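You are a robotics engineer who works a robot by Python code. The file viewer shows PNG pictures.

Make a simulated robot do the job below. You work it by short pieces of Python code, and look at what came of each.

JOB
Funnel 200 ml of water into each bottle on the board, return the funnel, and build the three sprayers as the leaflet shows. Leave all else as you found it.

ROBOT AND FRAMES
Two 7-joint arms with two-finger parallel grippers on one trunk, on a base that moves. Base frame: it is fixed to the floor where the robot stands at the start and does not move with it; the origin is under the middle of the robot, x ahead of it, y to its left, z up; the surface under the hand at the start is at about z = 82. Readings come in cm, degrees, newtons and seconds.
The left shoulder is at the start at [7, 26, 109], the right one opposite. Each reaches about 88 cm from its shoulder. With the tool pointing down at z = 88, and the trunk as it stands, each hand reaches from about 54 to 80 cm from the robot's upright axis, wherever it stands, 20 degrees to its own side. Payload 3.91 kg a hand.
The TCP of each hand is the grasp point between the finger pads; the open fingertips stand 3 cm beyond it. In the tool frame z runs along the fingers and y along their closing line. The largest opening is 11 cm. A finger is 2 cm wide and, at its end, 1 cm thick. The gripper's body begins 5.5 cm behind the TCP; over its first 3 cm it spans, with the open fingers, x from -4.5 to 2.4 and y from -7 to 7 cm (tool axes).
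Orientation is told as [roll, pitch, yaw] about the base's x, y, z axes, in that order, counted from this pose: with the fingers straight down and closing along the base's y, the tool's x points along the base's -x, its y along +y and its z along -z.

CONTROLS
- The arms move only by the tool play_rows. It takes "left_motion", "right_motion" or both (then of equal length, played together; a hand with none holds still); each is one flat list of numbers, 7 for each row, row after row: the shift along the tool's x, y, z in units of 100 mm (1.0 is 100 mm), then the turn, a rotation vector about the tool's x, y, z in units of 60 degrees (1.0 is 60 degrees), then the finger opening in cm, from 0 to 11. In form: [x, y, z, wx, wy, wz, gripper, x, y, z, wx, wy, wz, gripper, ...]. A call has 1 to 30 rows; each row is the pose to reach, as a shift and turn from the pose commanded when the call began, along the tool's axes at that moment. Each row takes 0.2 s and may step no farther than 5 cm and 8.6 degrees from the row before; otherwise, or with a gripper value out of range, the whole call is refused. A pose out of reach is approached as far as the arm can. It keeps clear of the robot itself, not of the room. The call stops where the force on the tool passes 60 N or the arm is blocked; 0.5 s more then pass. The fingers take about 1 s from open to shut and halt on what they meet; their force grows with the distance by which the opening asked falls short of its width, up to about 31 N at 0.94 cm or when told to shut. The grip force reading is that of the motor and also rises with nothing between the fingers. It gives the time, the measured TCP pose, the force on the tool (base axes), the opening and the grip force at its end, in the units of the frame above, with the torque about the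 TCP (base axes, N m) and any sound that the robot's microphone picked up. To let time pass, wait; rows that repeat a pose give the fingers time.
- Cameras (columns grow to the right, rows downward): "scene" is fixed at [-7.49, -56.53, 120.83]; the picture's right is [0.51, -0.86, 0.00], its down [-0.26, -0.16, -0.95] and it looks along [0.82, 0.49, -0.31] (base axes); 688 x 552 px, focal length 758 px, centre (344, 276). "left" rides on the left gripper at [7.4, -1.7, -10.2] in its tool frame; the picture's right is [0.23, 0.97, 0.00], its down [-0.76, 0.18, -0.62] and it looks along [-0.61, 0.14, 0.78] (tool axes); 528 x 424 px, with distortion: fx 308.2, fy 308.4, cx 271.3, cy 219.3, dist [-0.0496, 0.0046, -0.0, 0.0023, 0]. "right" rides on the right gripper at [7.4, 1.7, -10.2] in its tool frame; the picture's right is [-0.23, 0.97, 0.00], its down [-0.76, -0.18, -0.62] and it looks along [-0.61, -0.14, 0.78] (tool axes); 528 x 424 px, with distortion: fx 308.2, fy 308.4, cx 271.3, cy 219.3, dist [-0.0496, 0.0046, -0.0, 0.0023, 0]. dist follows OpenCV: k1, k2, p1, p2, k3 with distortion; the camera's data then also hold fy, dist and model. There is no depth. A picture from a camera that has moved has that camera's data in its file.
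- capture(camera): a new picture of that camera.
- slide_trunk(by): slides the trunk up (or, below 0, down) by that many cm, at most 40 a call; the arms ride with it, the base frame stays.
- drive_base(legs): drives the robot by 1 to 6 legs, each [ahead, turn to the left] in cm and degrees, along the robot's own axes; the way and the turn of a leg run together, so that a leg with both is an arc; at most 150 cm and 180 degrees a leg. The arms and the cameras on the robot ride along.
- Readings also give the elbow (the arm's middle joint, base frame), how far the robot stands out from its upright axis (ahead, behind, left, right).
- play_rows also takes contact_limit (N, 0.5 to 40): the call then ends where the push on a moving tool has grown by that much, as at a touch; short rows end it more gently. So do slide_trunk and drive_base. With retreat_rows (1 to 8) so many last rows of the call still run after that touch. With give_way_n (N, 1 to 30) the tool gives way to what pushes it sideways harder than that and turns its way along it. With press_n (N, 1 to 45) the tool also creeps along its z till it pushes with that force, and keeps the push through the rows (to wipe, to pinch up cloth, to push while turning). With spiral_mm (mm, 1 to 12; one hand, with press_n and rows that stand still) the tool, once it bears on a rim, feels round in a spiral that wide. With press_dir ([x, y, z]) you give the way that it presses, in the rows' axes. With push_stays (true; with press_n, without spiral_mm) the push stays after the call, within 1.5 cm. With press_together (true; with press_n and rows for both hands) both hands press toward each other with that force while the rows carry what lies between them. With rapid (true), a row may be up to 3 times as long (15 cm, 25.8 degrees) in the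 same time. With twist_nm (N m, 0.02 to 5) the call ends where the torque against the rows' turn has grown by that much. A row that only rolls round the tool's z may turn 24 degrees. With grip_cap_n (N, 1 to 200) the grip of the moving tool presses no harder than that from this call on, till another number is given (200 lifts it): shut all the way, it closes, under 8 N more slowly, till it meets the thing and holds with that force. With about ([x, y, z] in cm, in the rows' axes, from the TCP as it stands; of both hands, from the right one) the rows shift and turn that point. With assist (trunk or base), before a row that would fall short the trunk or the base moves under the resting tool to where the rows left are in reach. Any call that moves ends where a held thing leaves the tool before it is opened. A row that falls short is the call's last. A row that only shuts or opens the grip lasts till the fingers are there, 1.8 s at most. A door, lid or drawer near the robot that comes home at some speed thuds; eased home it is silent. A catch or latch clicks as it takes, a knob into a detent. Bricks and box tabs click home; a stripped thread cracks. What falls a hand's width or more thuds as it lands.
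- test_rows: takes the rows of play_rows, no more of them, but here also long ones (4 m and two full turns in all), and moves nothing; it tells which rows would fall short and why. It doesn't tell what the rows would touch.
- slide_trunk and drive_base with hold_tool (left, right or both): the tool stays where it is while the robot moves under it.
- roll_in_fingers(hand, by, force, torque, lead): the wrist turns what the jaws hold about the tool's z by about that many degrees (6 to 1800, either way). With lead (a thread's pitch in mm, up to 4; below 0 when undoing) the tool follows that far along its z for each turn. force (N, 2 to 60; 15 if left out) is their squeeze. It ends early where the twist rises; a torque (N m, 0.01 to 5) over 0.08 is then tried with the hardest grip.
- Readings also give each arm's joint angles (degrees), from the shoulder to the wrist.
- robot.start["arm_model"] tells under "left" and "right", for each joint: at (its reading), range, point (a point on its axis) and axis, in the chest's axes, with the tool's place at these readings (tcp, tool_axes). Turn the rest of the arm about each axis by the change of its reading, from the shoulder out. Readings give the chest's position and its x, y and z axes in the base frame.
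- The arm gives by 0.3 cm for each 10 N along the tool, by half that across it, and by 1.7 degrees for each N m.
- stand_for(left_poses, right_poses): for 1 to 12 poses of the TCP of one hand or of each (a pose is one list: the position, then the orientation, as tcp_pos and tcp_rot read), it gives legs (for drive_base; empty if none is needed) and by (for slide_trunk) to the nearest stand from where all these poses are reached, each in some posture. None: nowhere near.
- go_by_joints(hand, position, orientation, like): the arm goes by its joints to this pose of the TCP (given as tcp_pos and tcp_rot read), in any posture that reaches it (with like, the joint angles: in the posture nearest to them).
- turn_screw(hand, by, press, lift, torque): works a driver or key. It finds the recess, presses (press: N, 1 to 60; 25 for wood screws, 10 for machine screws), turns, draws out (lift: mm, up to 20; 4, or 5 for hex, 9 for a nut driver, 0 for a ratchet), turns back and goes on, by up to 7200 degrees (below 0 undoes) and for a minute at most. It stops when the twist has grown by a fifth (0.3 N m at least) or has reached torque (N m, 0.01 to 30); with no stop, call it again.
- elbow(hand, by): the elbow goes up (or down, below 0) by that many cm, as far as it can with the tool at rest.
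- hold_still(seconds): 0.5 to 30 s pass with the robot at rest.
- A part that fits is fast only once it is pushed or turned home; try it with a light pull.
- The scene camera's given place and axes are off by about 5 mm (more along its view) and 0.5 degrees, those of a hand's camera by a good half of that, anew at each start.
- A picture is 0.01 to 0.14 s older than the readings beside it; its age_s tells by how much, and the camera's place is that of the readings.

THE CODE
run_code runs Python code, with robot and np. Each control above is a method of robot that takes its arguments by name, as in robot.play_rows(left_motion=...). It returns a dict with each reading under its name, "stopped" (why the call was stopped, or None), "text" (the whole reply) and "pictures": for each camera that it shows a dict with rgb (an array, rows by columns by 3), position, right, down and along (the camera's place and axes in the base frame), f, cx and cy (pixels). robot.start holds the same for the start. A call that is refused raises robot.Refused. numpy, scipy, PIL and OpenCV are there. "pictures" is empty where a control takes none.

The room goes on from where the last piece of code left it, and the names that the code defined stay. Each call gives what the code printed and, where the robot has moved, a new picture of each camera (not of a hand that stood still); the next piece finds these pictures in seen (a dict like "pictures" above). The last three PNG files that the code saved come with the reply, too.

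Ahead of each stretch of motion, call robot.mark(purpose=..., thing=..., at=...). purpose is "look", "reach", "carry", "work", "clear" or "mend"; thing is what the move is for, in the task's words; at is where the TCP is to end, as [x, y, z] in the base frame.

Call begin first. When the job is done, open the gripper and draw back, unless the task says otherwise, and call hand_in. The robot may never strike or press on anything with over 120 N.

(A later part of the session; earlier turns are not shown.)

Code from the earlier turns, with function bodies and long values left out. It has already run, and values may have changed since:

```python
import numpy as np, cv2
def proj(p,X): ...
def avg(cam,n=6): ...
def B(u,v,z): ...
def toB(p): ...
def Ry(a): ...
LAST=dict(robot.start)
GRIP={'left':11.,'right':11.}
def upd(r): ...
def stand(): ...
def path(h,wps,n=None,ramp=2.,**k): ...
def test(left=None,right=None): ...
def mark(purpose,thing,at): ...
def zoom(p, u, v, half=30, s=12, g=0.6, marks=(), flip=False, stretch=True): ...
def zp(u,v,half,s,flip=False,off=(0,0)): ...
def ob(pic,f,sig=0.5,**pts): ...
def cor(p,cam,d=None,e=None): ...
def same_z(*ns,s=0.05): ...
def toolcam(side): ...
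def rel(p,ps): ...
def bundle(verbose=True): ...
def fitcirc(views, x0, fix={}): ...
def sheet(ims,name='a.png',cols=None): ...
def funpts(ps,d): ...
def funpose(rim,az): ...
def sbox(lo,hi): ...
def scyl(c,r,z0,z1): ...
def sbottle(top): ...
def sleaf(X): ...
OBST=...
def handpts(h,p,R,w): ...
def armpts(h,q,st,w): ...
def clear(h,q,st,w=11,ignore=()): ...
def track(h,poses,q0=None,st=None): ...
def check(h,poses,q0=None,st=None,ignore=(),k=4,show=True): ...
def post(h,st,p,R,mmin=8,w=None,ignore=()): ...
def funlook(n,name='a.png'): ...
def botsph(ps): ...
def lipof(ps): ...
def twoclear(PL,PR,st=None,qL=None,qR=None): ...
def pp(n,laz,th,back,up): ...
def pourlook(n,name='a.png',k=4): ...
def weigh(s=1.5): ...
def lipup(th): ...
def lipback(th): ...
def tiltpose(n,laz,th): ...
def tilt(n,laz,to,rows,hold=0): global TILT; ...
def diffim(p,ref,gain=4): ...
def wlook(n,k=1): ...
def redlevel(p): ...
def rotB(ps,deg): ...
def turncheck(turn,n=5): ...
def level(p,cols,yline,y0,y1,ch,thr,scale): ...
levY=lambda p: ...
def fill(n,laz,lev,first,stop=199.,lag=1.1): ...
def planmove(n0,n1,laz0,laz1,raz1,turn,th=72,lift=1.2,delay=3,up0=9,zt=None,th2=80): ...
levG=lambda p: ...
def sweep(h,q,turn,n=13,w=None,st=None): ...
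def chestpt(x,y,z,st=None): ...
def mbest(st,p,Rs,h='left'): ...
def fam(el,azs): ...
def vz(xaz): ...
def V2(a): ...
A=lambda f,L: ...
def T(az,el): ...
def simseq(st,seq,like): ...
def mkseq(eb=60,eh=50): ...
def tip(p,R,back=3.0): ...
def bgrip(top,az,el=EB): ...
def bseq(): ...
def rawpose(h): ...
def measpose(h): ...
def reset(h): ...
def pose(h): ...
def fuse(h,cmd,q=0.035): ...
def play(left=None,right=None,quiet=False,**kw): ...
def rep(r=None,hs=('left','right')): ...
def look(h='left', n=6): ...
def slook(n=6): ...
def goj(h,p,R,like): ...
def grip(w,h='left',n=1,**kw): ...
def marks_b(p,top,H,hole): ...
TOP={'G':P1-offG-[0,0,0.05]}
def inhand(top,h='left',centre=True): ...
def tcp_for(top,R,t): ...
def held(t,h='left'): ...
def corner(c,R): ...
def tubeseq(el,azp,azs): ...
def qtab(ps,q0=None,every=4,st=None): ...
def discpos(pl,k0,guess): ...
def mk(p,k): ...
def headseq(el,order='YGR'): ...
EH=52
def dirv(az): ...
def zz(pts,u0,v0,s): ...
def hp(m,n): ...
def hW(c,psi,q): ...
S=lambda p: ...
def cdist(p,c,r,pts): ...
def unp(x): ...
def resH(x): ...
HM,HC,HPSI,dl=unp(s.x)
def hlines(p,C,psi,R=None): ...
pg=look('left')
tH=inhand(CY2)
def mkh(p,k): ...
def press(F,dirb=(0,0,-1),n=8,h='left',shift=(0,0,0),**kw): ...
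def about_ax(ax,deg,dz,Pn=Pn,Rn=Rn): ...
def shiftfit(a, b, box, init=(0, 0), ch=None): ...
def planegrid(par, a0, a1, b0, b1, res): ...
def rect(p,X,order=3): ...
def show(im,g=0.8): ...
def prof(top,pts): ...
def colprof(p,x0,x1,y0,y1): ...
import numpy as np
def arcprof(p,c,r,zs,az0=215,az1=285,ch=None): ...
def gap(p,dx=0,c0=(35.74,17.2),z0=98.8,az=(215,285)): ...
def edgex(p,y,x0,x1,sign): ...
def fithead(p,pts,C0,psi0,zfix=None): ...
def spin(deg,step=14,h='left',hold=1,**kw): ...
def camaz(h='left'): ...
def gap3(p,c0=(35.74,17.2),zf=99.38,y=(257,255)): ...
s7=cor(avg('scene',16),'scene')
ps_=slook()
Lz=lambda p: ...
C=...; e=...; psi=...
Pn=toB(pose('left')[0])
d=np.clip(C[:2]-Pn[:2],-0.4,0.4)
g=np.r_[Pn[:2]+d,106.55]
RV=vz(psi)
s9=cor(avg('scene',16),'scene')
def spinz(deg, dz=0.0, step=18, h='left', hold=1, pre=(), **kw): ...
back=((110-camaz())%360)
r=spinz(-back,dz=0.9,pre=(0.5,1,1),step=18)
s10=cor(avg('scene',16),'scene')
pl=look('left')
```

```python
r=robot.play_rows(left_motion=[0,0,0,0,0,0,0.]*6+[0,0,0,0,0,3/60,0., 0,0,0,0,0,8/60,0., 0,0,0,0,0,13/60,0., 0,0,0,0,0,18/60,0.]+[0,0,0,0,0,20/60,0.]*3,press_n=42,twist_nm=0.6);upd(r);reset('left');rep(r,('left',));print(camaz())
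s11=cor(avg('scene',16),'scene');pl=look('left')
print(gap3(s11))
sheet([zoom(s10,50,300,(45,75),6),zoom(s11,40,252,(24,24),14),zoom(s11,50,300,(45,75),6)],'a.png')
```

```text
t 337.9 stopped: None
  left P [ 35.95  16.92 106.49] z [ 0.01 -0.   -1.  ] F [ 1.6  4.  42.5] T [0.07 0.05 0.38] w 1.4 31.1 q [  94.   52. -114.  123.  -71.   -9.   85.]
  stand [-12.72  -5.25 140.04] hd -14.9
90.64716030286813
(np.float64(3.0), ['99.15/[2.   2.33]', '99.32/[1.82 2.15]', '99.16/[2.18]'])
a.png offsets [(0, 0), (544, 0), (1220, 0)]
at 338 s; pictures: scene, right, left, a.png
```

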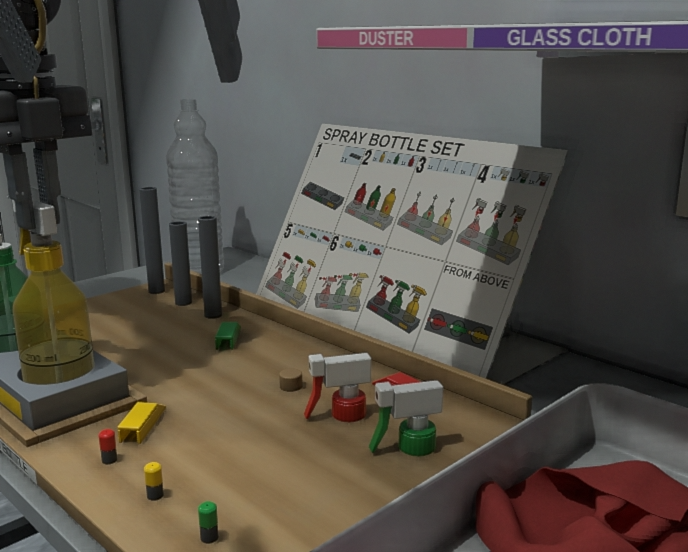

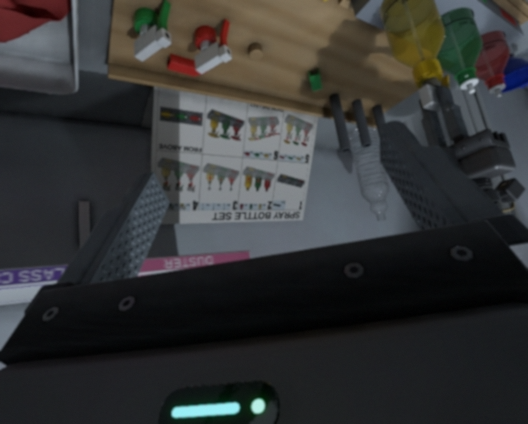

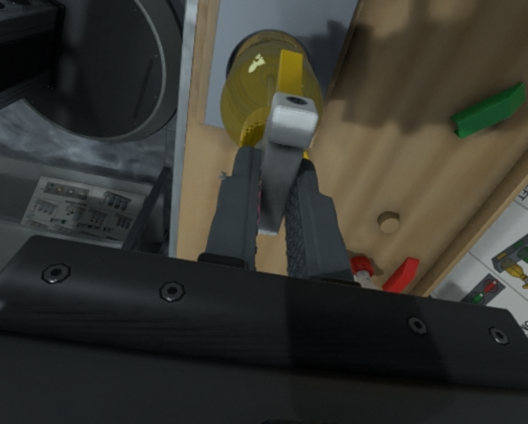

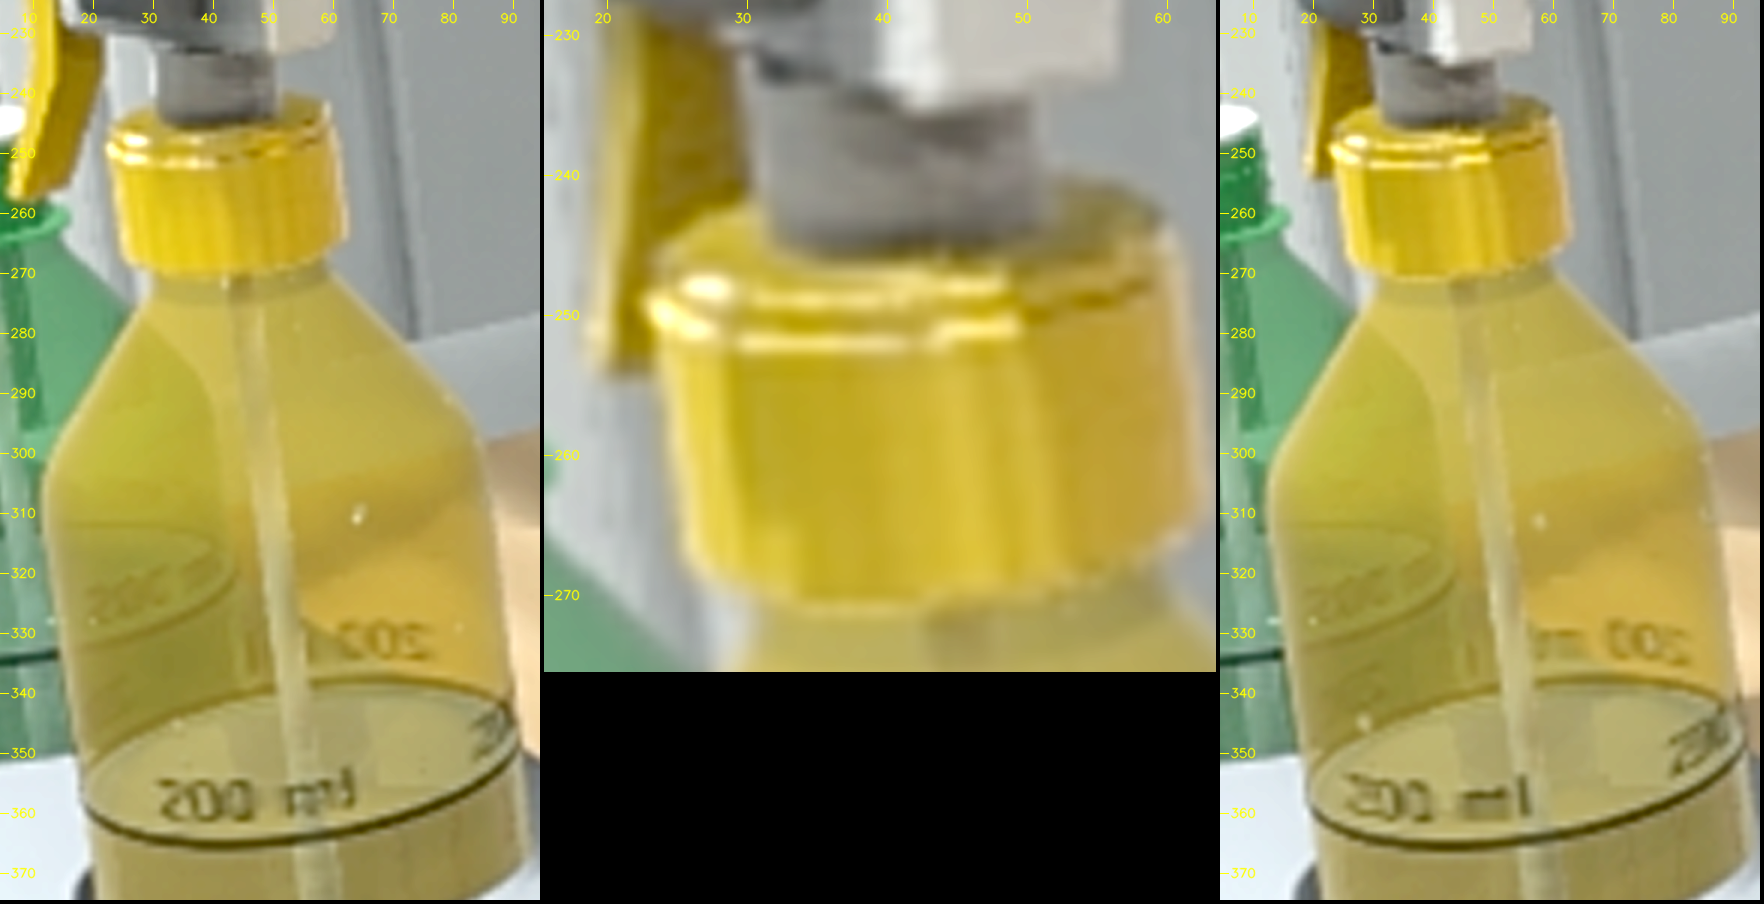

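```python
def ssprayer(c,z0,psi=90):
    # head on a bottle: collar bottom at z0
    a=dirv(psi);b=dirv(psi+90);fs=[scyl(c,1.8,z0,z0+3.6)]
    def loc(X): Y=X-np.r_[c[0],c[1],z0];return np.stack([Y@a,Y@b,Y[:,2]],1)
    f1=sbox([-2.2,-0.8,3.6],[3.95,0.8,6.65]);f2=sbox([2.7,-0.55,0.1],[4.8,0.55,5])
    return lambda X:np.minimum(np.minimum(f1(loc(X)),f2(loc(X))),fs[0](X))
AX={'Y':np.array([35.88,17.08,99.35])}
OBST['headY']=ssprayer(AX['Y'],99.35);OBST.pop('nubY',None)
OBST['pegY']=scyl(HC['Y'],1.3,83,85.5)
for k in 'RG': OBST['head'+k]=ssprayer(HC[k],83.94,150)
Rp=T(-30,EH)
def pickpose(k): return tip(HC[k]+0.75*dirv(-30)+[0,0,4.7],Rp)
def fullseq(k,az0,first):
    g=pickpose(k);z0=TOP[k][2]-1.17;c=TOP[k]
    def at(az,dz): return tcp_for([c[0],c[1],z0+dz],T(az,EH),tH)
    seq=first+[(g+[0,0,4]-2*dirv(-30),Rp,4.),(g,Rp,4.),(g+[0,0,2.3],Rp,1.5),(g+[-5,4,6],Rp,1.5),([49,12,105],T(-32,EH),1.5),([47,27,109],T((az0-32)/2,EH),1.5),(at(az0,3.7),T(az0,EH),1.5),(at(az0,0),T(az0,EH),1.5)]
    for az in np.arange(az0-15,-196,-15): seq.append((at(az,0),T(az,EH),1.5))
    e=at(-195,0)
    seq+=[(e+[0.3,0,3],T(-195,EH),4.5),([c[0],c[1],z0+11],vz(45),4.5),([c[0],c[1],z0+11],vz(165),4.5),([c[0],c[1],z0+7],vz(165),1.5),([c[0],c[1],z0+7],vz(45),1.5),([c[0],c[1],z0+7],vz(-75),1.5),([c[0],c[1],z0+7],vz(-160),1.5)]
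    return seq
first=[([35.9,17.1,111],vz(90),4.),([47,6,107],T(-45,62),4.)]
for k in 'GR':
  for az0 in (-45,-60):
    ps=path('left',fullseq(k,az0,first),v=4,w=8,blend=1);print(k,az0);check('left',ps,k=9,ignore=('head'+k,'nub'+k)+(('nubG',) if k=='R' else ()))
    if az0==-45: qtab(ps,every=6)
```

```text
G -45
 check left 120 rows margin 0 jump 163 end q [  87.   -8.  106.  118.   76.  -10. -164.] elbow [ 37.   6. 137.] | finger/headY -0.6@0, cam/headY -0.0@23, finger/botG 3.0@118, finger/botY 3.2@0, finger/headR 3.7@15, finger/tray 4.0@15, body/headY 4.1@50, body/headR 4.5@15, w5/shelf 4.5@14
    0 [ 36.  17. 107.] [  99.   52. -118.  124.  -69.   -8.   85.]
    6 [ 43.  10. 108.] [  97.   51. -115.  116.  -53.  -13.  105.]
    12 [51. -7. 99.] [  79.   28. -111.   92.  -36.  -32.  122.]
    18 [ 50. -11.  97.] [  75.   21. -111.   87.  -32.  -40.  127.]
    24 [ 49.  12. 105.] [  85.   57. -115.  113.  -28.  -32.  111.]
    30 [ 39.  29. 109.] [  93.   93. -119.  123.  -30.  -10.   81.]
    36 [ 36.  30. 105.] [ -5.  90. -26. 110. -34.  17.  46.]
    42 [ 36.  30. 105.] [ 59.  70. -72.  84. -84.  29. -10.]
    48 [ 37.  29. 105.] [  97.   47. -138.   81.  -74.   41.  -44.]
    54 [ 37.  28. 108.] [ 106.   50. -137.   95.  -74.   29.  -37.]
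    60 [ 36.  29. 109.] [ 112.   68. -131.  119.  -68.   -0.   14.]
    66 [ 36.  29. 109.] [ 112.   69. -131.  122.  -68.   -4.   62.]
    72 [ 36.  29. 109.] [ 112.   69. -131.  122.  -68.   -4.  110.]
    78 [ 36.  29. 105.] [ 105.   67. -132.  119.  -63.   -8.  130.]
    84 [ 36.  29. 105.] [ 105.   67. -132.  119.  -63.   -8.   82.]
    90 [ 36.  29. 105.] [ 105.   67. -132.  119.  -63.   -8.   35.]
    96 [ 36.  29. 105.] [ 105.   67. -132.  119.  -63.   -8.  -13.]
    102 [ 36.  29. 105.] [ 105.   67. -132.  119.  -63.   -8.  -61.]
    108 [ 36.  29. 105.] [ 105.   67. -132.  119.  -63.   -8. -108.]
    114 [ 36.  29. 105.] [ 105.   67. -132.  119.  -63.   -8. -156.]
G -60
 check left 118 rows margin 0 jump 163 end q [  87.   -8.  106.  118.   76.  -10. -164.] elbow [ 37.   6. 137.] | finger/headY -0.6@0, cam/headY -0.0@23, finger/botG 3.0@116, finger/botY 3.2@0, finger/headR 3.7@15, finger/tray 3.9@15, body/headY 4.1@49, body/headR 4.5@15, w5/shelf 4.5@14
R -45
 check left 118 rows margin 0 jump 162 end q [  82.    9.  104.  104.   80.  -11. -168.] elbow [ 38.  17. 134.] | finger/headY -0.6@0, cam/headY -0.2@20, finger/botR 2.9@115, finger/botY 3.2@0, w6/headY 3.7@18, cam/botY 3.8@19, finger/headG 4.3@13, body/headY 4.7@22, w7/headY 5.0@19
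    0 [ 36.  17. 107.] [  99.   52. -118.  124.  -69.   -8.   85.]
    6 [ 43.  10. 108.] [  97.   51. -115.  116.  -53.  -13.  105.]
    12 [52. -3. 97.] [  75.   31. -112.   89.  -27.  -34.  117.]
    18 [ 50.   4. 100.] [  77.   44. -112.  105.  -27.  -39.  115.]
    24 [ 47.  26. 109.] [  87.   81. -110.  113.  -30.  -12.   90.]
    30 [ 35.  41. 103.] [  81.  101. -121.  106.  -18.   11.   60.]
    36 [ 36.  41. 103.] [  84.   85. -118.   81.  -50.   42.   11.]
    42 [ 37.  41. 103.] [  90.   59. -138.   60.  -75.   53.  -46.]
    48 [ 37.  40. 103.] [  93.   48. -144.   67.  -80.   35.  -76.]
    54 [ 37.  40. 106.] [ 108.   66. -138.   90.  -76.   19.  -41.]
    60 [ 36.  40. 107.] [ 115.   83. -133.  109.  -72.   -3.    6.]
    66 [ 36.  40. 107.] [ 115.   83. -133.  109.  -72.   -3.   53.]
    72 [ 36.  40. 107.] [ 115.   83. -133.  109.  -72.   -3.  101.]
    78 [ 36.  40. 103.] [ 104.   81. -131.  106.  -64.   -5.   89.]
    84 [ 36.  40. 103.] [ 104.   81. -131.  106.  -64.   -5.   42.]
    90 [ 36.  40. 103.] [ 104.   81. -131.  106.  -64.   -5.   -6.]
    96 [ 36.  40. 103.] [ 104.   81. -131.  106.  -64.   -5.  -54.]
    102 [ 36.  40. 103.] [ 104.   81. -131.  106.  -64.   -5. -101.]
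    108 [ 36.  40. 103.] [ 104.   81. -131.  106.  -64.   -5. -149.]
    114 [ 36.  40. 103.] [ -62.  145.  -31.  109.   13.    4. -172.]
R -60
 check left 116 rows margin 0 jump 161 end q [  82.    9.  104.  104.   80.  -11. -168.] elbow [ 38.  17. 134.] | finger/headY -0.6@0, cam/headY -0.1@20, finger/botR 2.9@113, finger/botY 3.2@0, w6/headY 3.7@18, cam/botY 3.8@19, finger/headG 4.3@13, body/headY 4.7@22, w7/headY 5.0@19
at 338 s; pictures: none, as the robot has not moved
```

```python
mark('clear','yellow head',[35.9,17.1,110.5])
r=robot.play_rows(left_motion=[0,0,-0.06,0,0,0,0., 0,0,-0.125,0,0,0,0., 0,0,-0.155,0,0,0,0., 0,0,-0.155,0,0,0,4.0]);upd(r);GRIP['left']=4.0;reset('left');rep(r,('left',))
plY=look('left');sY=slook()
Pn=toB(pose('left')[0]);g=pickpose('G')
wp=[(Pn+[0,0,4.6],pose('left')[1],4.),([46,3,108],T(-48,62),4.),(g+[0,0,4.5]-2.5*dirv(-30),Rp,4.),(g+[0,0,0.15],Rp,3.6,0.5)]
ps=path('left',wp,v=3.4,w=7,ramp=2)
check('left',ps,k=8);t=test(left=ps)
```

```text
t 340.0 stopped: None
  left P [ 35.84  17.09 106.29] z [-0.  0. -1.] F [ 0.7  0.3 -0.1] T [-0.04 -0.02  0.  ] w 4.03 0.0 q [  94.   52. -114.  124.  -72.   -9.   84.]
  stand [-12.23  -5.15 140.06] hd -14.9
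 check left 20 rows margin 15 jump 7 end q [  68.   10. -110.   62.  -25.  -30.  117.] elbow [ 36.  13. 125.] | finger/headG 0.6@19, finger/headY 1.2@0, finger/botY 3.2@0, body/headR 3.4@19, finger/tray 3.8@19, finger/headR 3.9@18, body/headG 4.2@19, finger/board 4.5@19
test(20 rows): every row is in reach
at 340 s; pictures: scene, right, left
```

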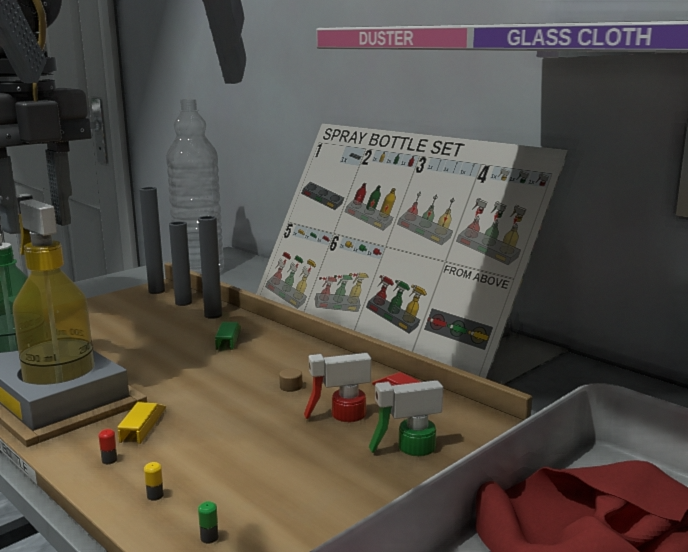

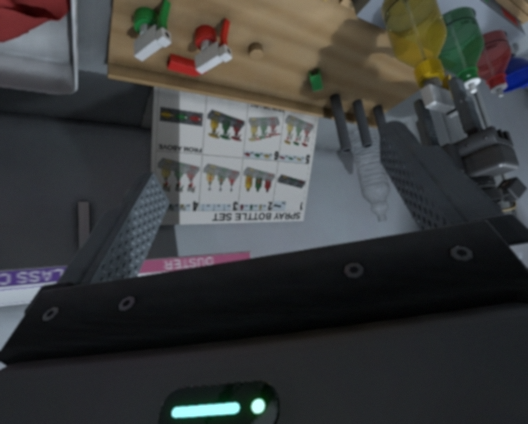

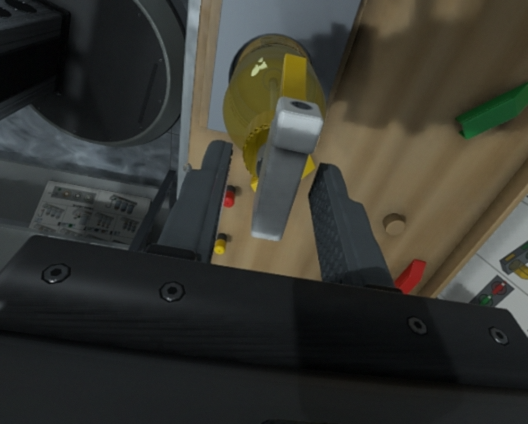

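```python
def shelfclear(ps,q0=None,h='left'):
    st=stand();Q=track(h,ps,q0,st);d=[(OBST['shelf'](a[0])-a[1]).min() for a in (armpts(h,q,st,4) for q in Q if q is not None)];return round(min(d),1),int(np.argmin(d))
sc=shelfclear(ps);print(sc)
if sc[0]>3:
    mark('reach','green head',g)
    r=play(left=ps)
pl=look('left');ps_=slook()
sheet([zoom(pl,280,125,(60,100),7,marks=hlines(pl,HC['G'],149.5)),zoom(ps_,405,415,(45,45),9,marks=hlines(ps_,HC['G'],149.5))],'a.png')
```

```text
(np.float64(4.6), 15)
  meas-cmd [ 0.1  -0.13  0.15]
t 344.4 stopped: None
  left P [ 55.11 -15.08  91.24] z [ 0.53 -0.31 -0.79] F [ 0.4  0.4 -0.1] T [ 0.02 -0.01 -0.03] w 3.68 0.1 q [  67.   11. -108.   62.  -26.  -30.  114.]
  stand [-12.33  -5.05 139.91] hd -14.9
a.png offsets [(0, 0), (844, 0)]
at 344 s; pictures: scene, left, a.png
```

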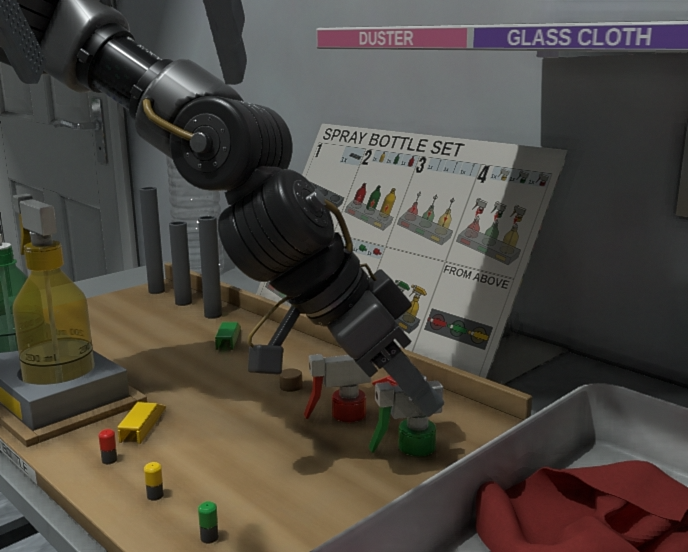

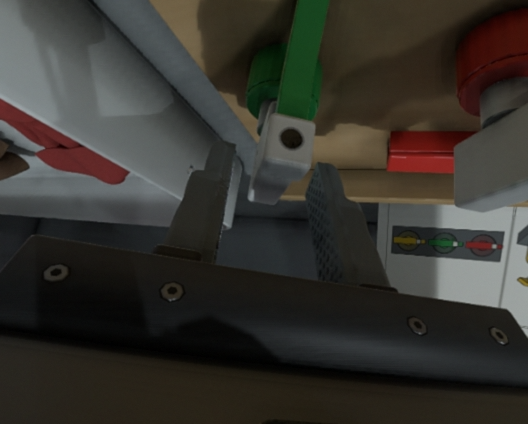

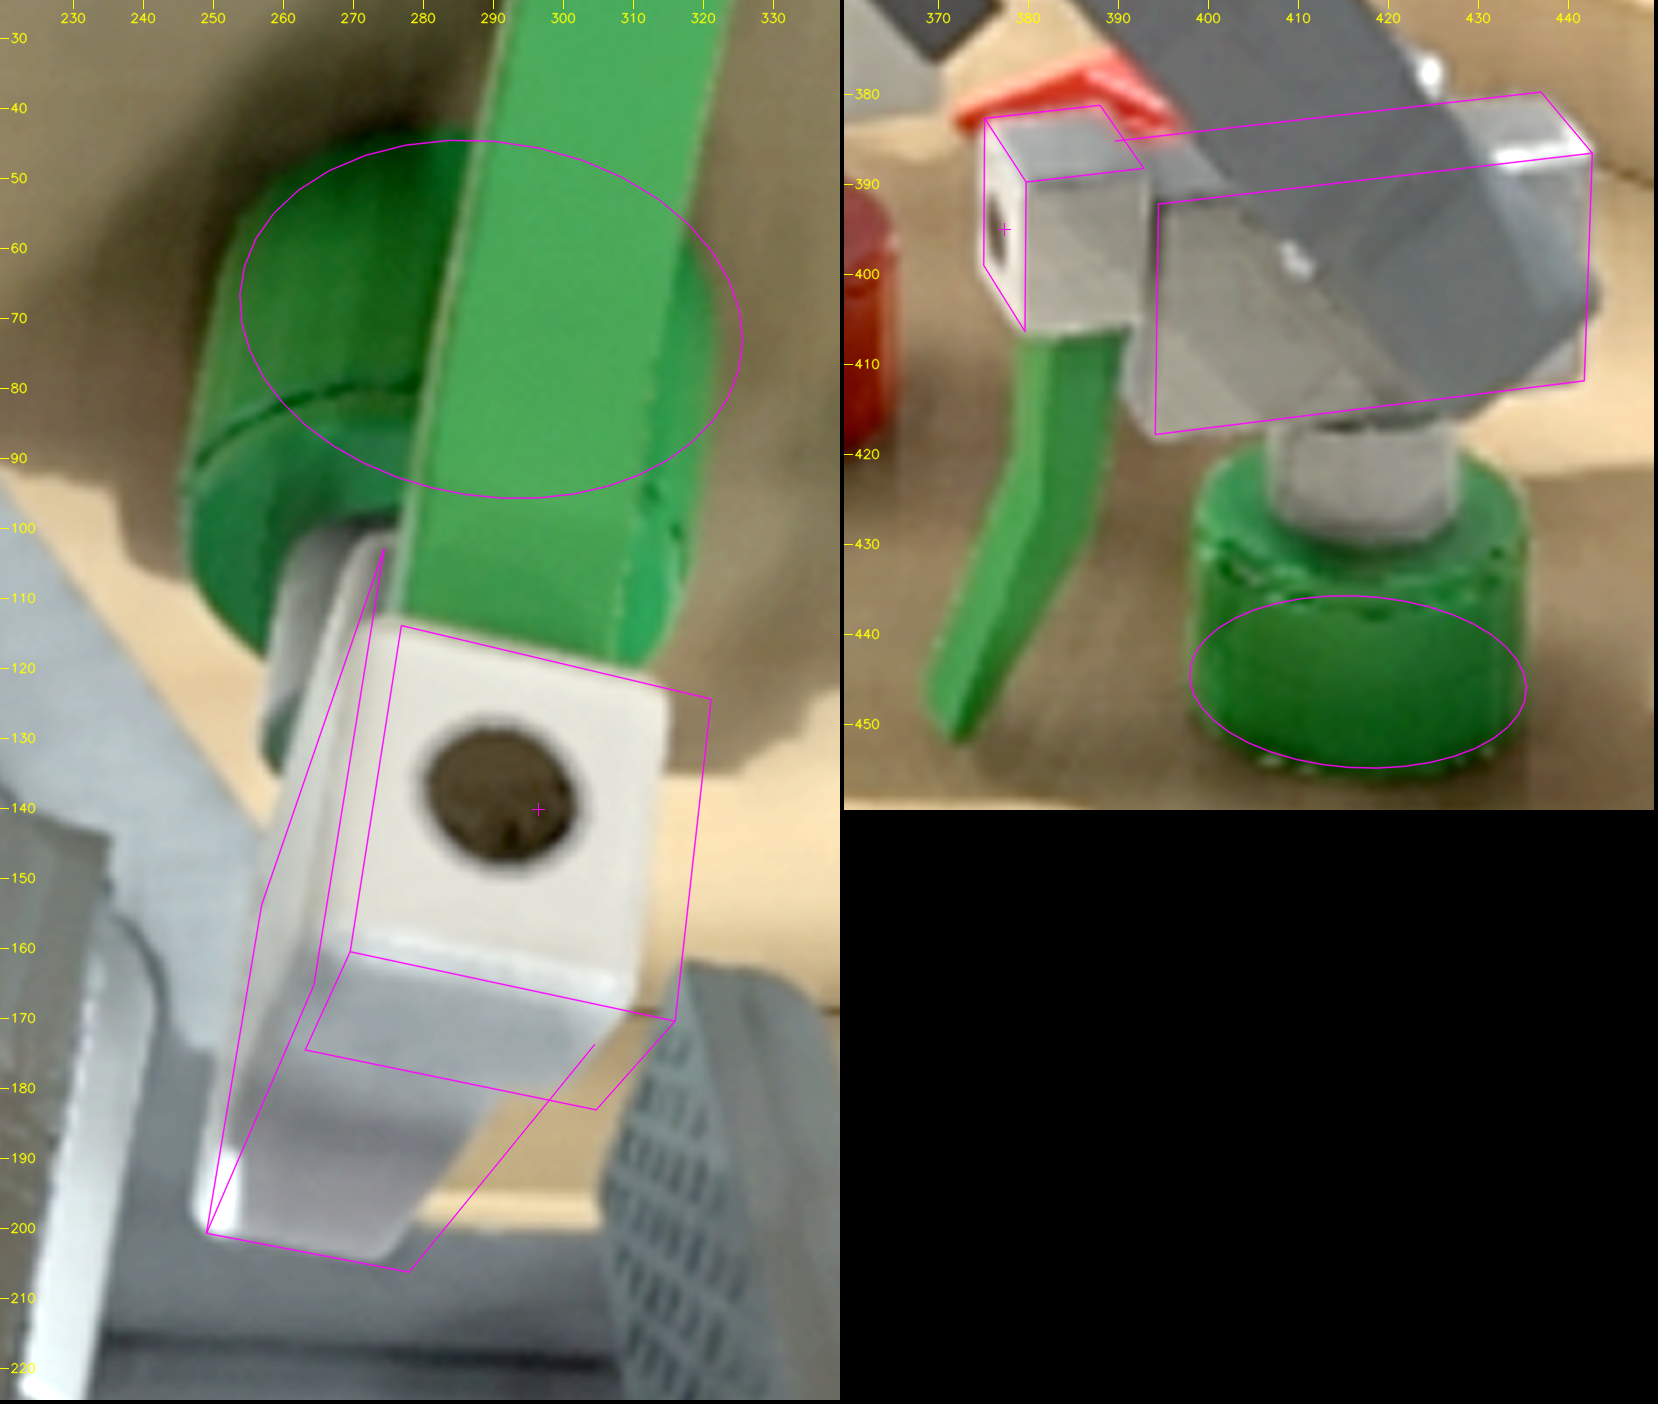

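```python
P0=toB(pose('left')[0])+[-0.06,-0.1,-0.25]
r=play(left=[(B(*P0),Rp,2.8),(B(*P0),Rp,2.6),(B(*P0),Rp,0.)],quiet=True)
w=LAST['left_width'];print(w,LAST['left_contact_force'])
pgG=look('left');P0=toB(pose('left')[0])
def holepx(p,guess,half=17):
    a=p['rgb'].astype(float).mean(2);u0,v0=int(guess[0])-half,int(guess[1])-half;c=a[v0:v0+2*half,u0:u0+2*half]
    th=(np.percentile(c,10)+np.percentile(c,75))/2;m=(c<th).astype(np.uint8);n,lab,stt,cen=cv2.connectedComponentsWithStats(m);i=lab[half,half]
    return cen[i]+[u0,v0],np.sqrt(stt[i,4]/np.pi)
hy,ry=holepx(pg,(295,148));hg,rg=holepx(pgG,(294,146));print(hy,ry,hg,rg)
AZ=-72;Rs=T(AZ,EH)
over=tcp_for(TOP['G']+[0,0,2.5],Rs,tH)
wp=[(P0+[0,0,2.4],Rp,0,0.5),(P0+[-3.5,4,7],Rp,0),([53,8,110],T(-33,EH),0),([46,25,111.5],T(-55,EH),0),(over,Rs,0)]
ps=path('left',wp,v=3.4,w=6.5,ramp=2.5,blend=4)
check('left',ps,k=8,ignore=('headG',));sc=shelfclear(ps);print(sc);t=test(left=ps)
sheet([zoom(pg,280,125,(60,100),5),zoom(pgG,280,125,(60,100),5)],'a.png')
```

```text
1.44 [-0.1, -0.8, 0.6]
[294.78 147.58] 10.969099187147178 [295.42 147.96] 10.823032759612019
 check left 22 rows margin 27 jump 10 end q [  76.   95. -101.  117.  -37.   14.   54.] elbow [ 11.  55. 139.] | body/headR 3.6@0, w5/shelf 4.3@2, finger/tray 4.6@0, finger/board 4.7@0, finger/headY 4.8@19, finger/nubG 5.0@21, body/tray 5.1@0, finger/headR 5.1@0
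(np.float64(4.3), 2)
test(22 rows): every row is in reach
a.png offsets [(0, 0), (604, 0)]
at 346 s; pictures: scene, left, a.png
```

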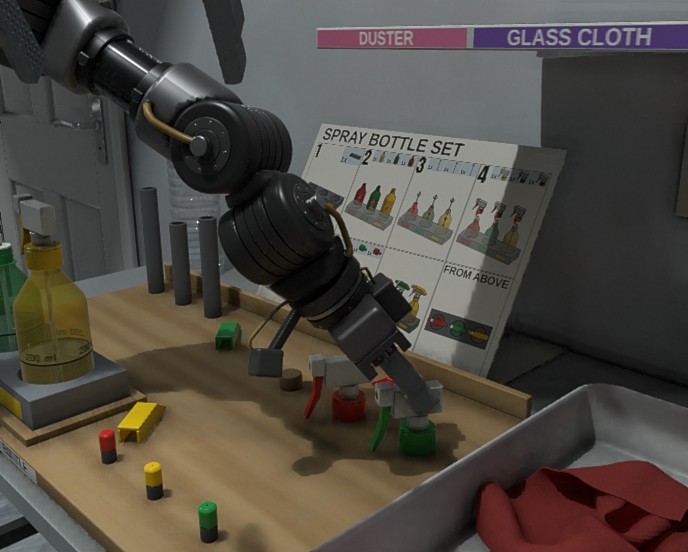

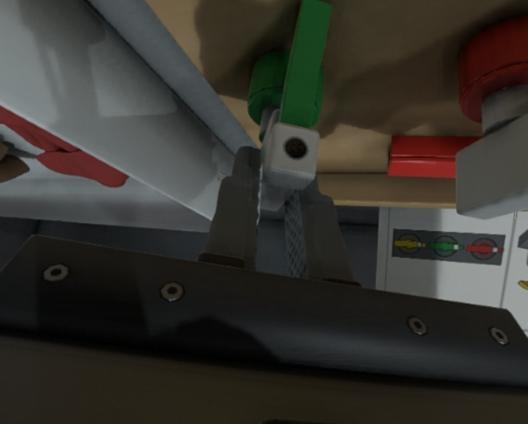

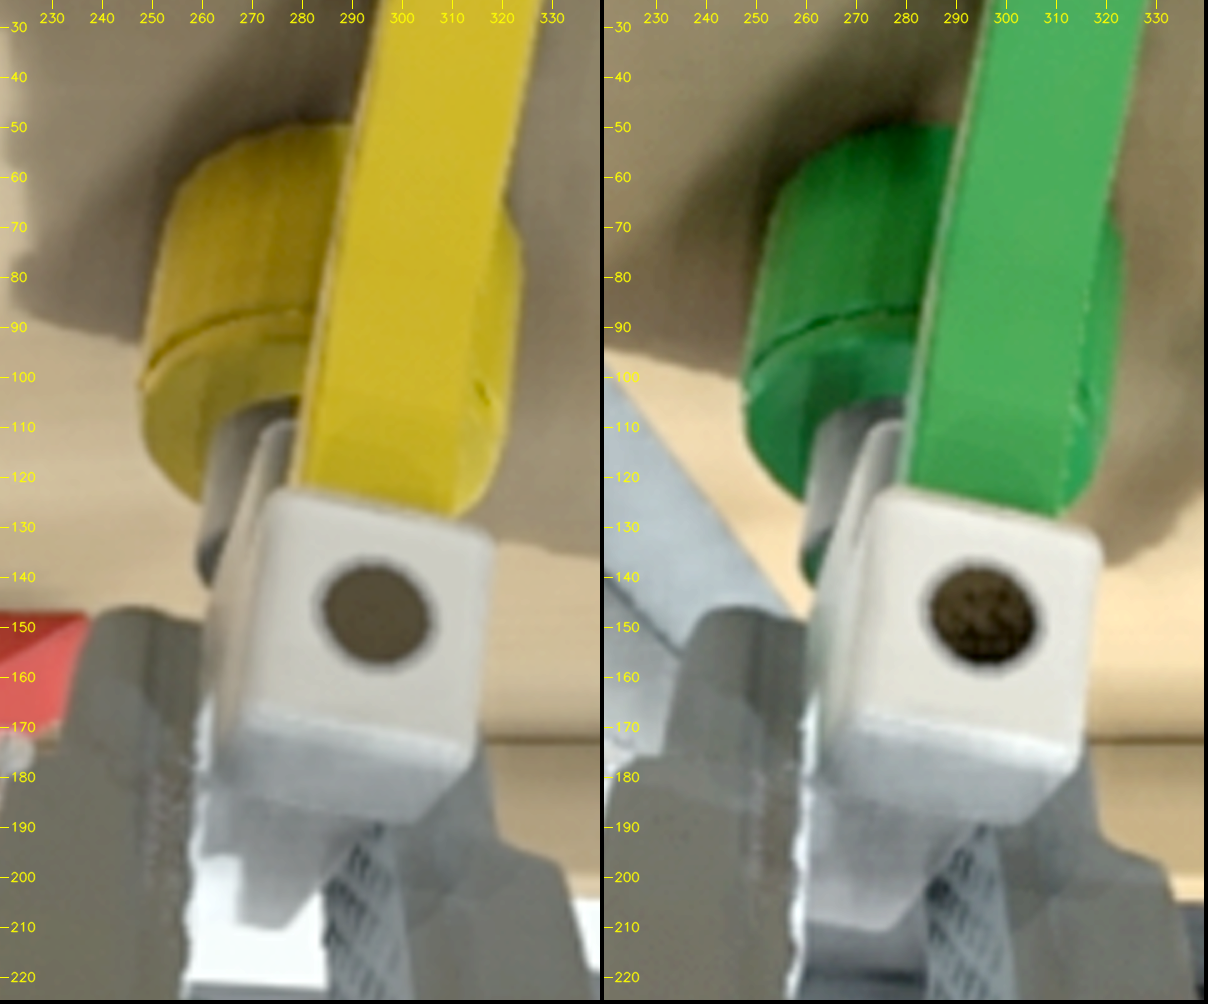

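```python
mark('carry','green head',over-[0,0,1.9])
ps=path('left',wp+[(over-[0,0,1.75],Rs,0,0.2)],v=3.4,w=6.5,ramp=2.0,blend=4)
r=play(left=ps)
pl=look('left');ps_=slook();pr=look('right')
Cc=held(tH);print(Cc,Cc-TOP['G'])
c=proj(ps_,B(*TOP['G']));c2=proj(pr,B(*TOP['G']))
sheet([zoom(pl,290,60,(50,60),8,marks=mkh(pl,'G')),zoom(ps_,20,c[1]-10,(22,35),11,marks=mkh(ps_,'G')),zoom(pr,c2[0],c2[1]+5,(22,35),11,marks=mkh(pr,'G'))],'a.png')
```

```text
meas-cmd [-0.1  -0.1  -0.14]
t 350.5 stopped: None
  left P [ 35.38  29.7  106.61] z [ 0.19 -0.58 -0.79] F [-0.5 -0.1 -0.7] T [ 0.01 -0.03 -0.01] w 1.44 31.0 q [  82.   94. -110.  115.  -35.   13.   53.]
  stand [-12.24  -5.07 139.75] hd -14.9
[35.72 28.66 99.57] [-0.04 -0.04  0.69]
a.png offsets [(0, 0), (804, 0), (1292, 0)]
at 351 s; pictures: scene, left, a.png
```

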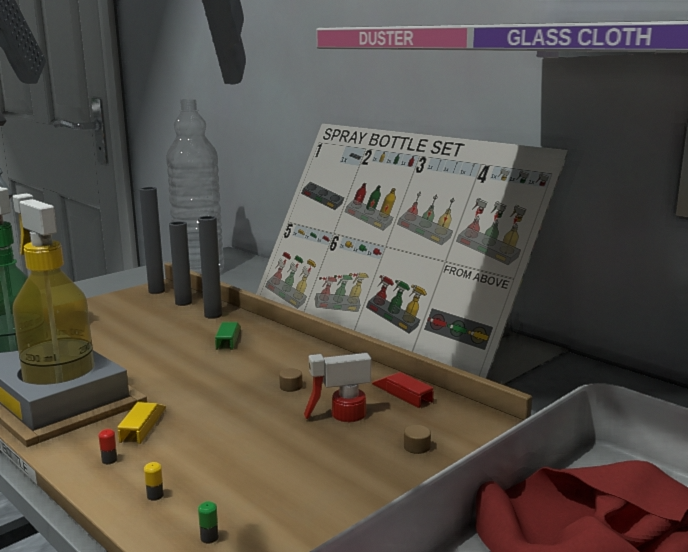

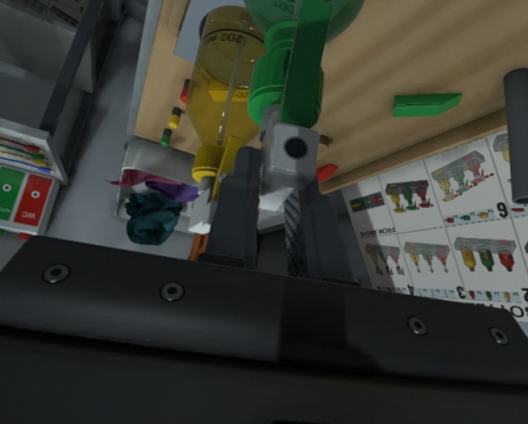

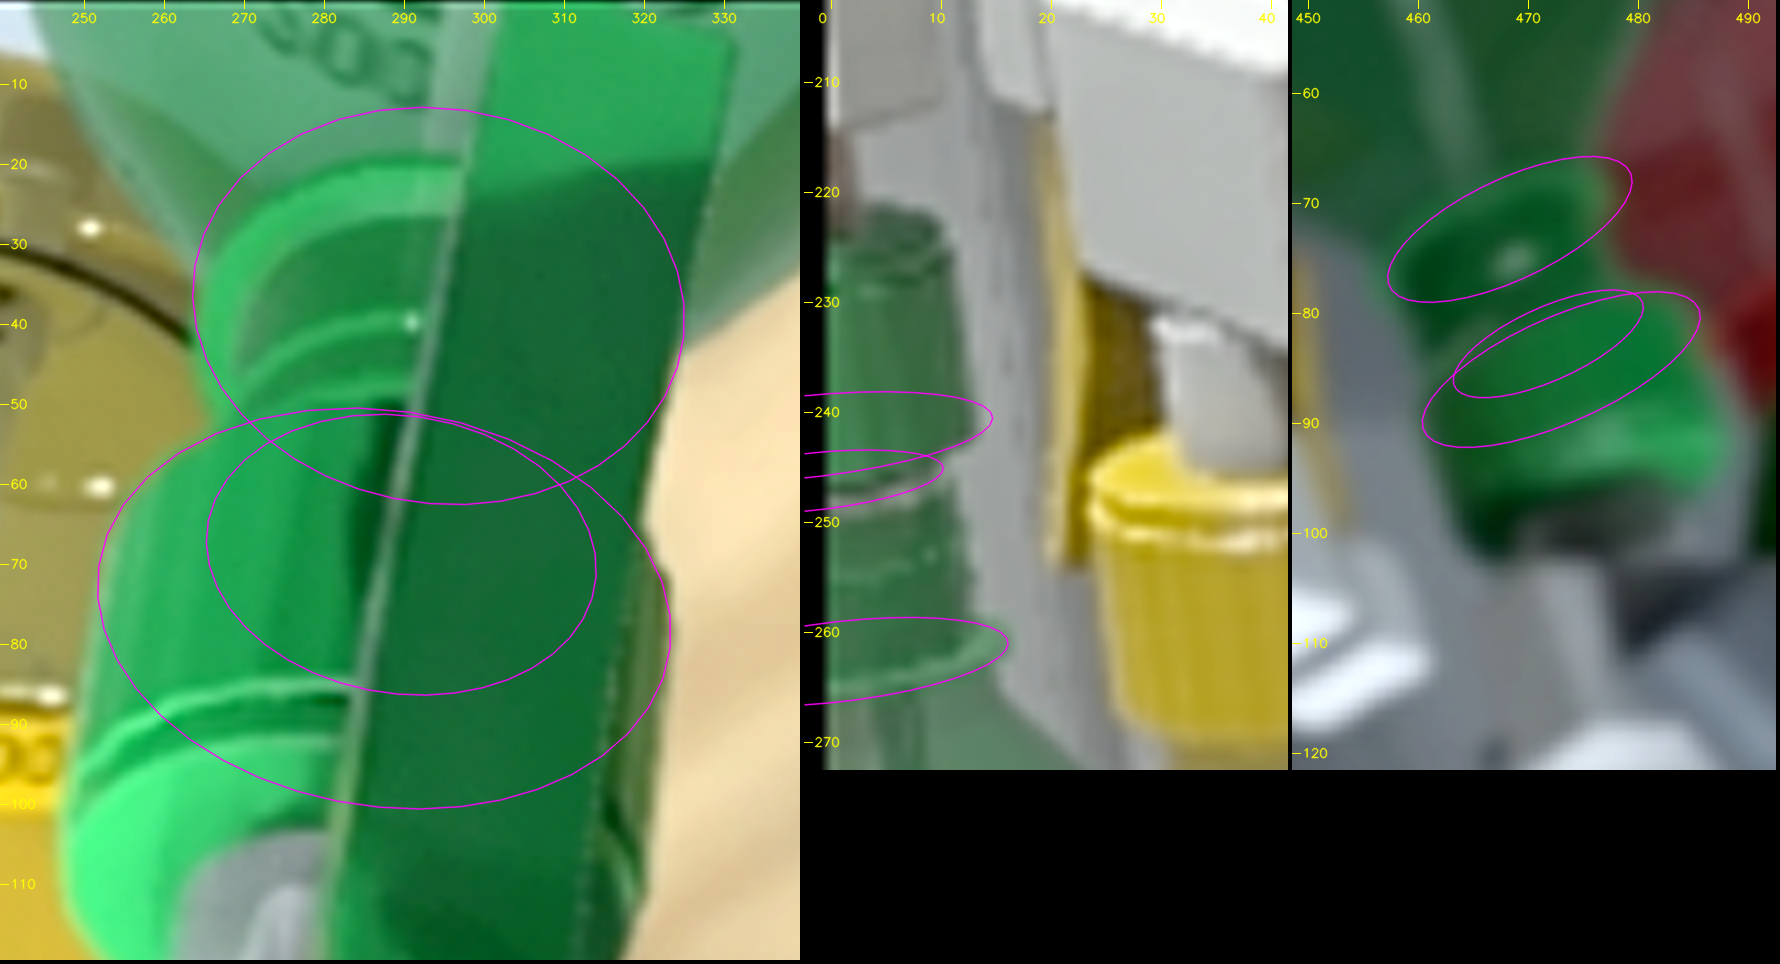

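```python
Pn=toB(pose('left')[0]);b=Pn+[0.07,-0.2,0]
mark('work','green head',b-[0,0,1.9])
ps=path('left',[(b-[0,0,0.15],Rs,0),(b-[0,0,2.2],Rs,0)],v=0.28,ramp=1,blend=0.05)
r=play(left=ps,contact_limit=5)
pl=look('left');ps_=slook();pr=look('right')
Cc=held(tH);print(Cc,Cc-TOP['G'])
sheet([zoom(pl,290,60,(50,60),8,marks=mkh(pl,'G')),zoom(ps_,20,c[1],(22,35),11,marks=mkh(ps_,'G')),zoom(pr,c2[0],c2[1]+5,(22,35),11,marks=mkh(pr,'G'))],'a.png')
```

```text
t 351.9 stopped: stopped in row 5 (left hand): the force on the tool changed by as much as was asked; the commanded pose now lies on the row's line, as far along as the tool got
  left P [ 35.41  29.56 106.22] z [ 0.19 -0.58 -0.79] F [ 1.4 -0.5  0.1] T [ 0.01 -0.04  0.02] w 1.44 30.8 q [  81.   93. -110.  115.  -34.   12.   53.]
  stand [-12.19  -5.08 139.74] hd -14.9
[35.73 28.53 99.17] [-0.03 -0.16  0.29]
a.png offsets [(0, 0), (804, 0), (1292, 0)]
at 352 s; pictures: scene, left, a.png
```

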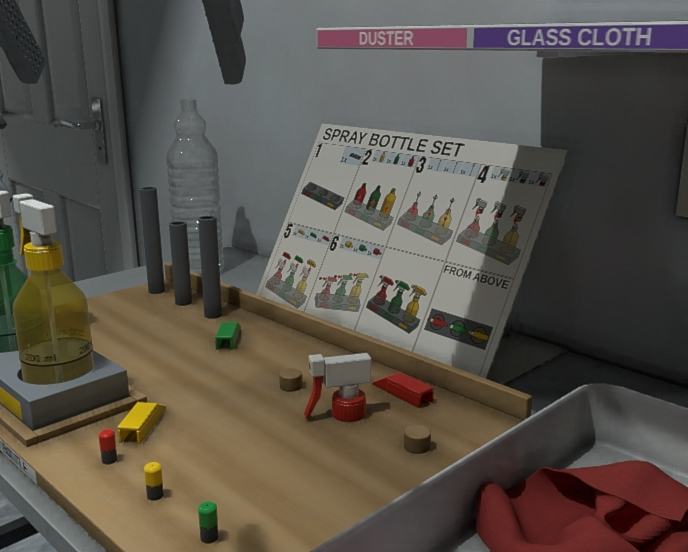

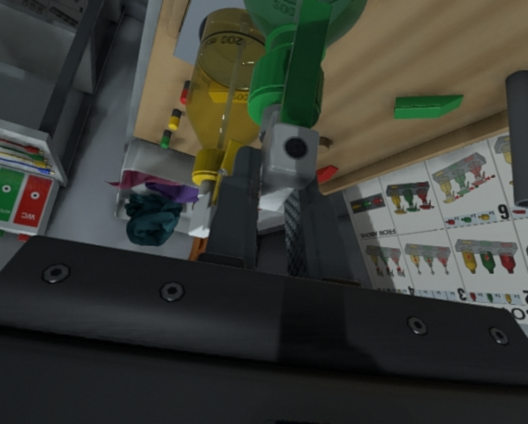

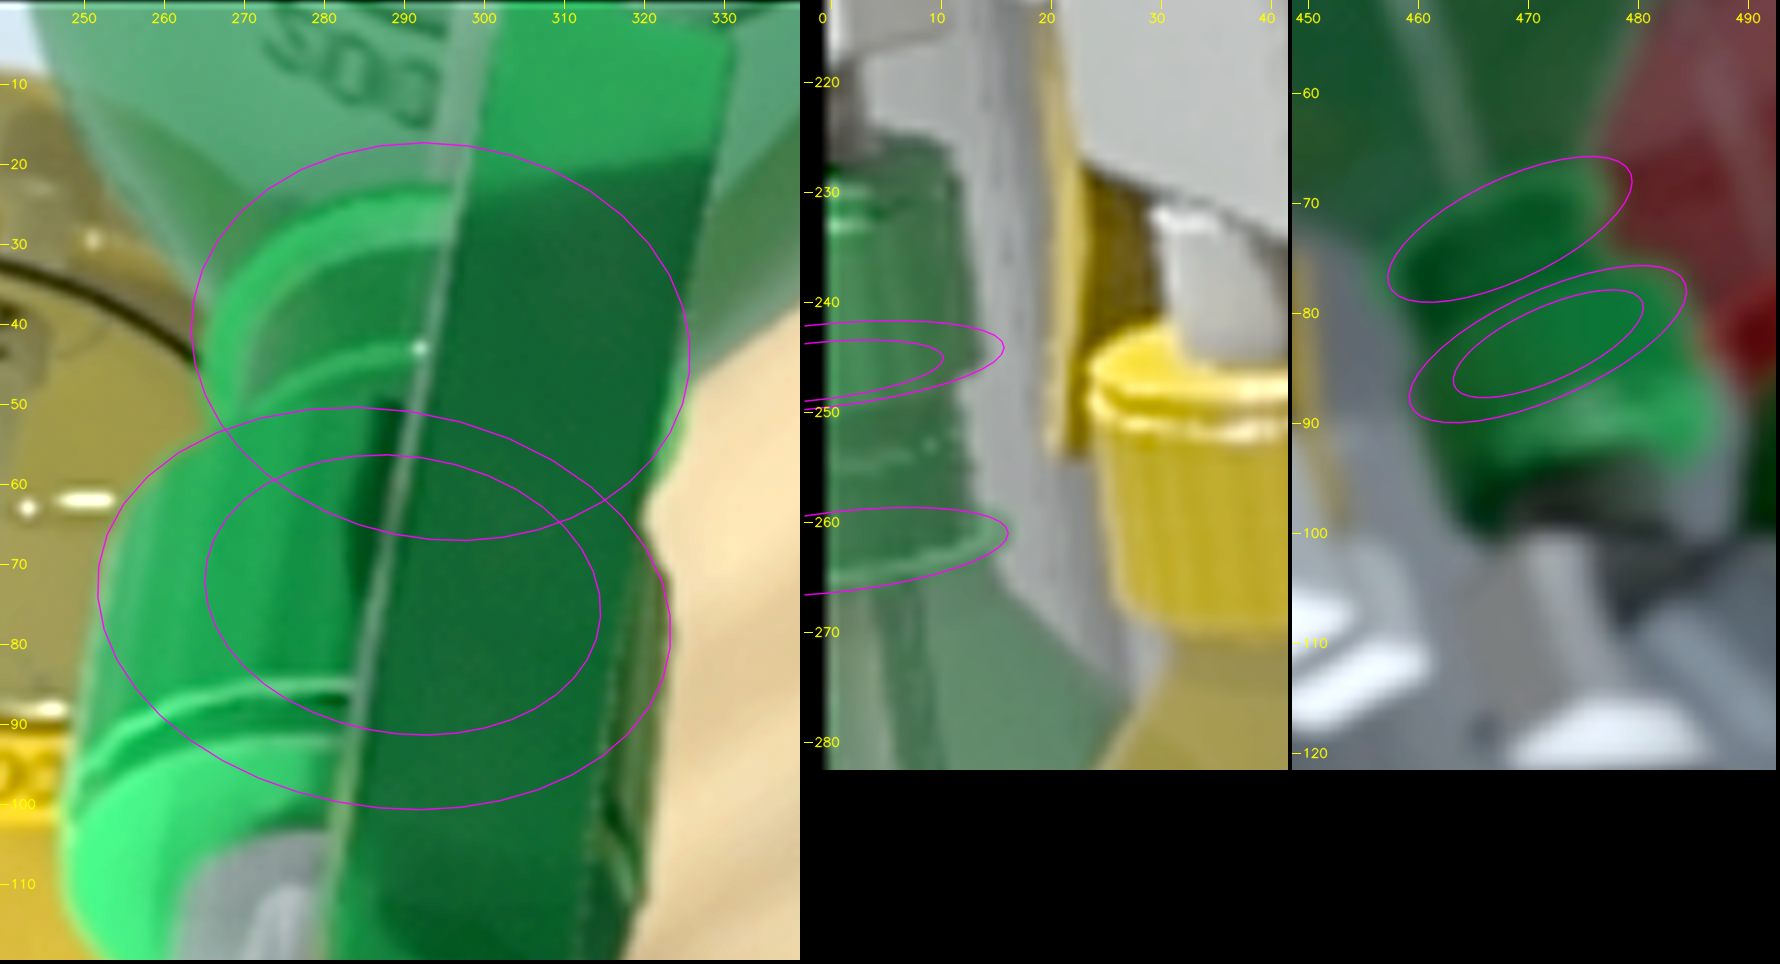

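```python
Pn=toB(pose('left')[0]);Rn=pose('left')[1];b=Pn+[0.17,0.04,0]
ps=path('left',[(b+[0,0,0.0],Rn,0,0.5),(b-[0,0,1.8],Rn,0)],v=0.28,ramp=1,blend=0.03)
r=play(left=ps,contact_limit=5)
pl=look('left');ps_=slook();pr=look('right')
Cc=held(tH);print(Cc,Cc-TOP['G'])
sheet([zoom(pl,290,60,(50,60),8,marks=mkh(pl,'G')),zoom(ps_,20,c[1],(22,35),11,marks=mkh(ps_,'G')),zoom(pr,c2[0],c2[1]+5,(22,35),11,marks=mkh(pr,'G'))],'a.png')
```

```text
t 354.3 stopped: stopped in row 8 (left hand): the force on the tool changed by as much as was asked; the commanded pose now lies on the row's line, as far along as the tool got
  left P [ 35.41  29.6  104.98] z [ 0.19 -0.58 -0.79] F [-0.8  0.6  0.8] T [-0.08  0.05  0.01] w 1.44 30.8 q [  80.   92. -111.  114.  -31.   12.   52.]
  stand [-12.26  -5.12 139.58] hd -14.9
[35.74 28.55 97.94] [-0.03 -0.14 -0.94]
a.png offsets [(0, 0), (804, 0), (1292, 0)]
at 359 s; pictures: scene, left, a.png
```

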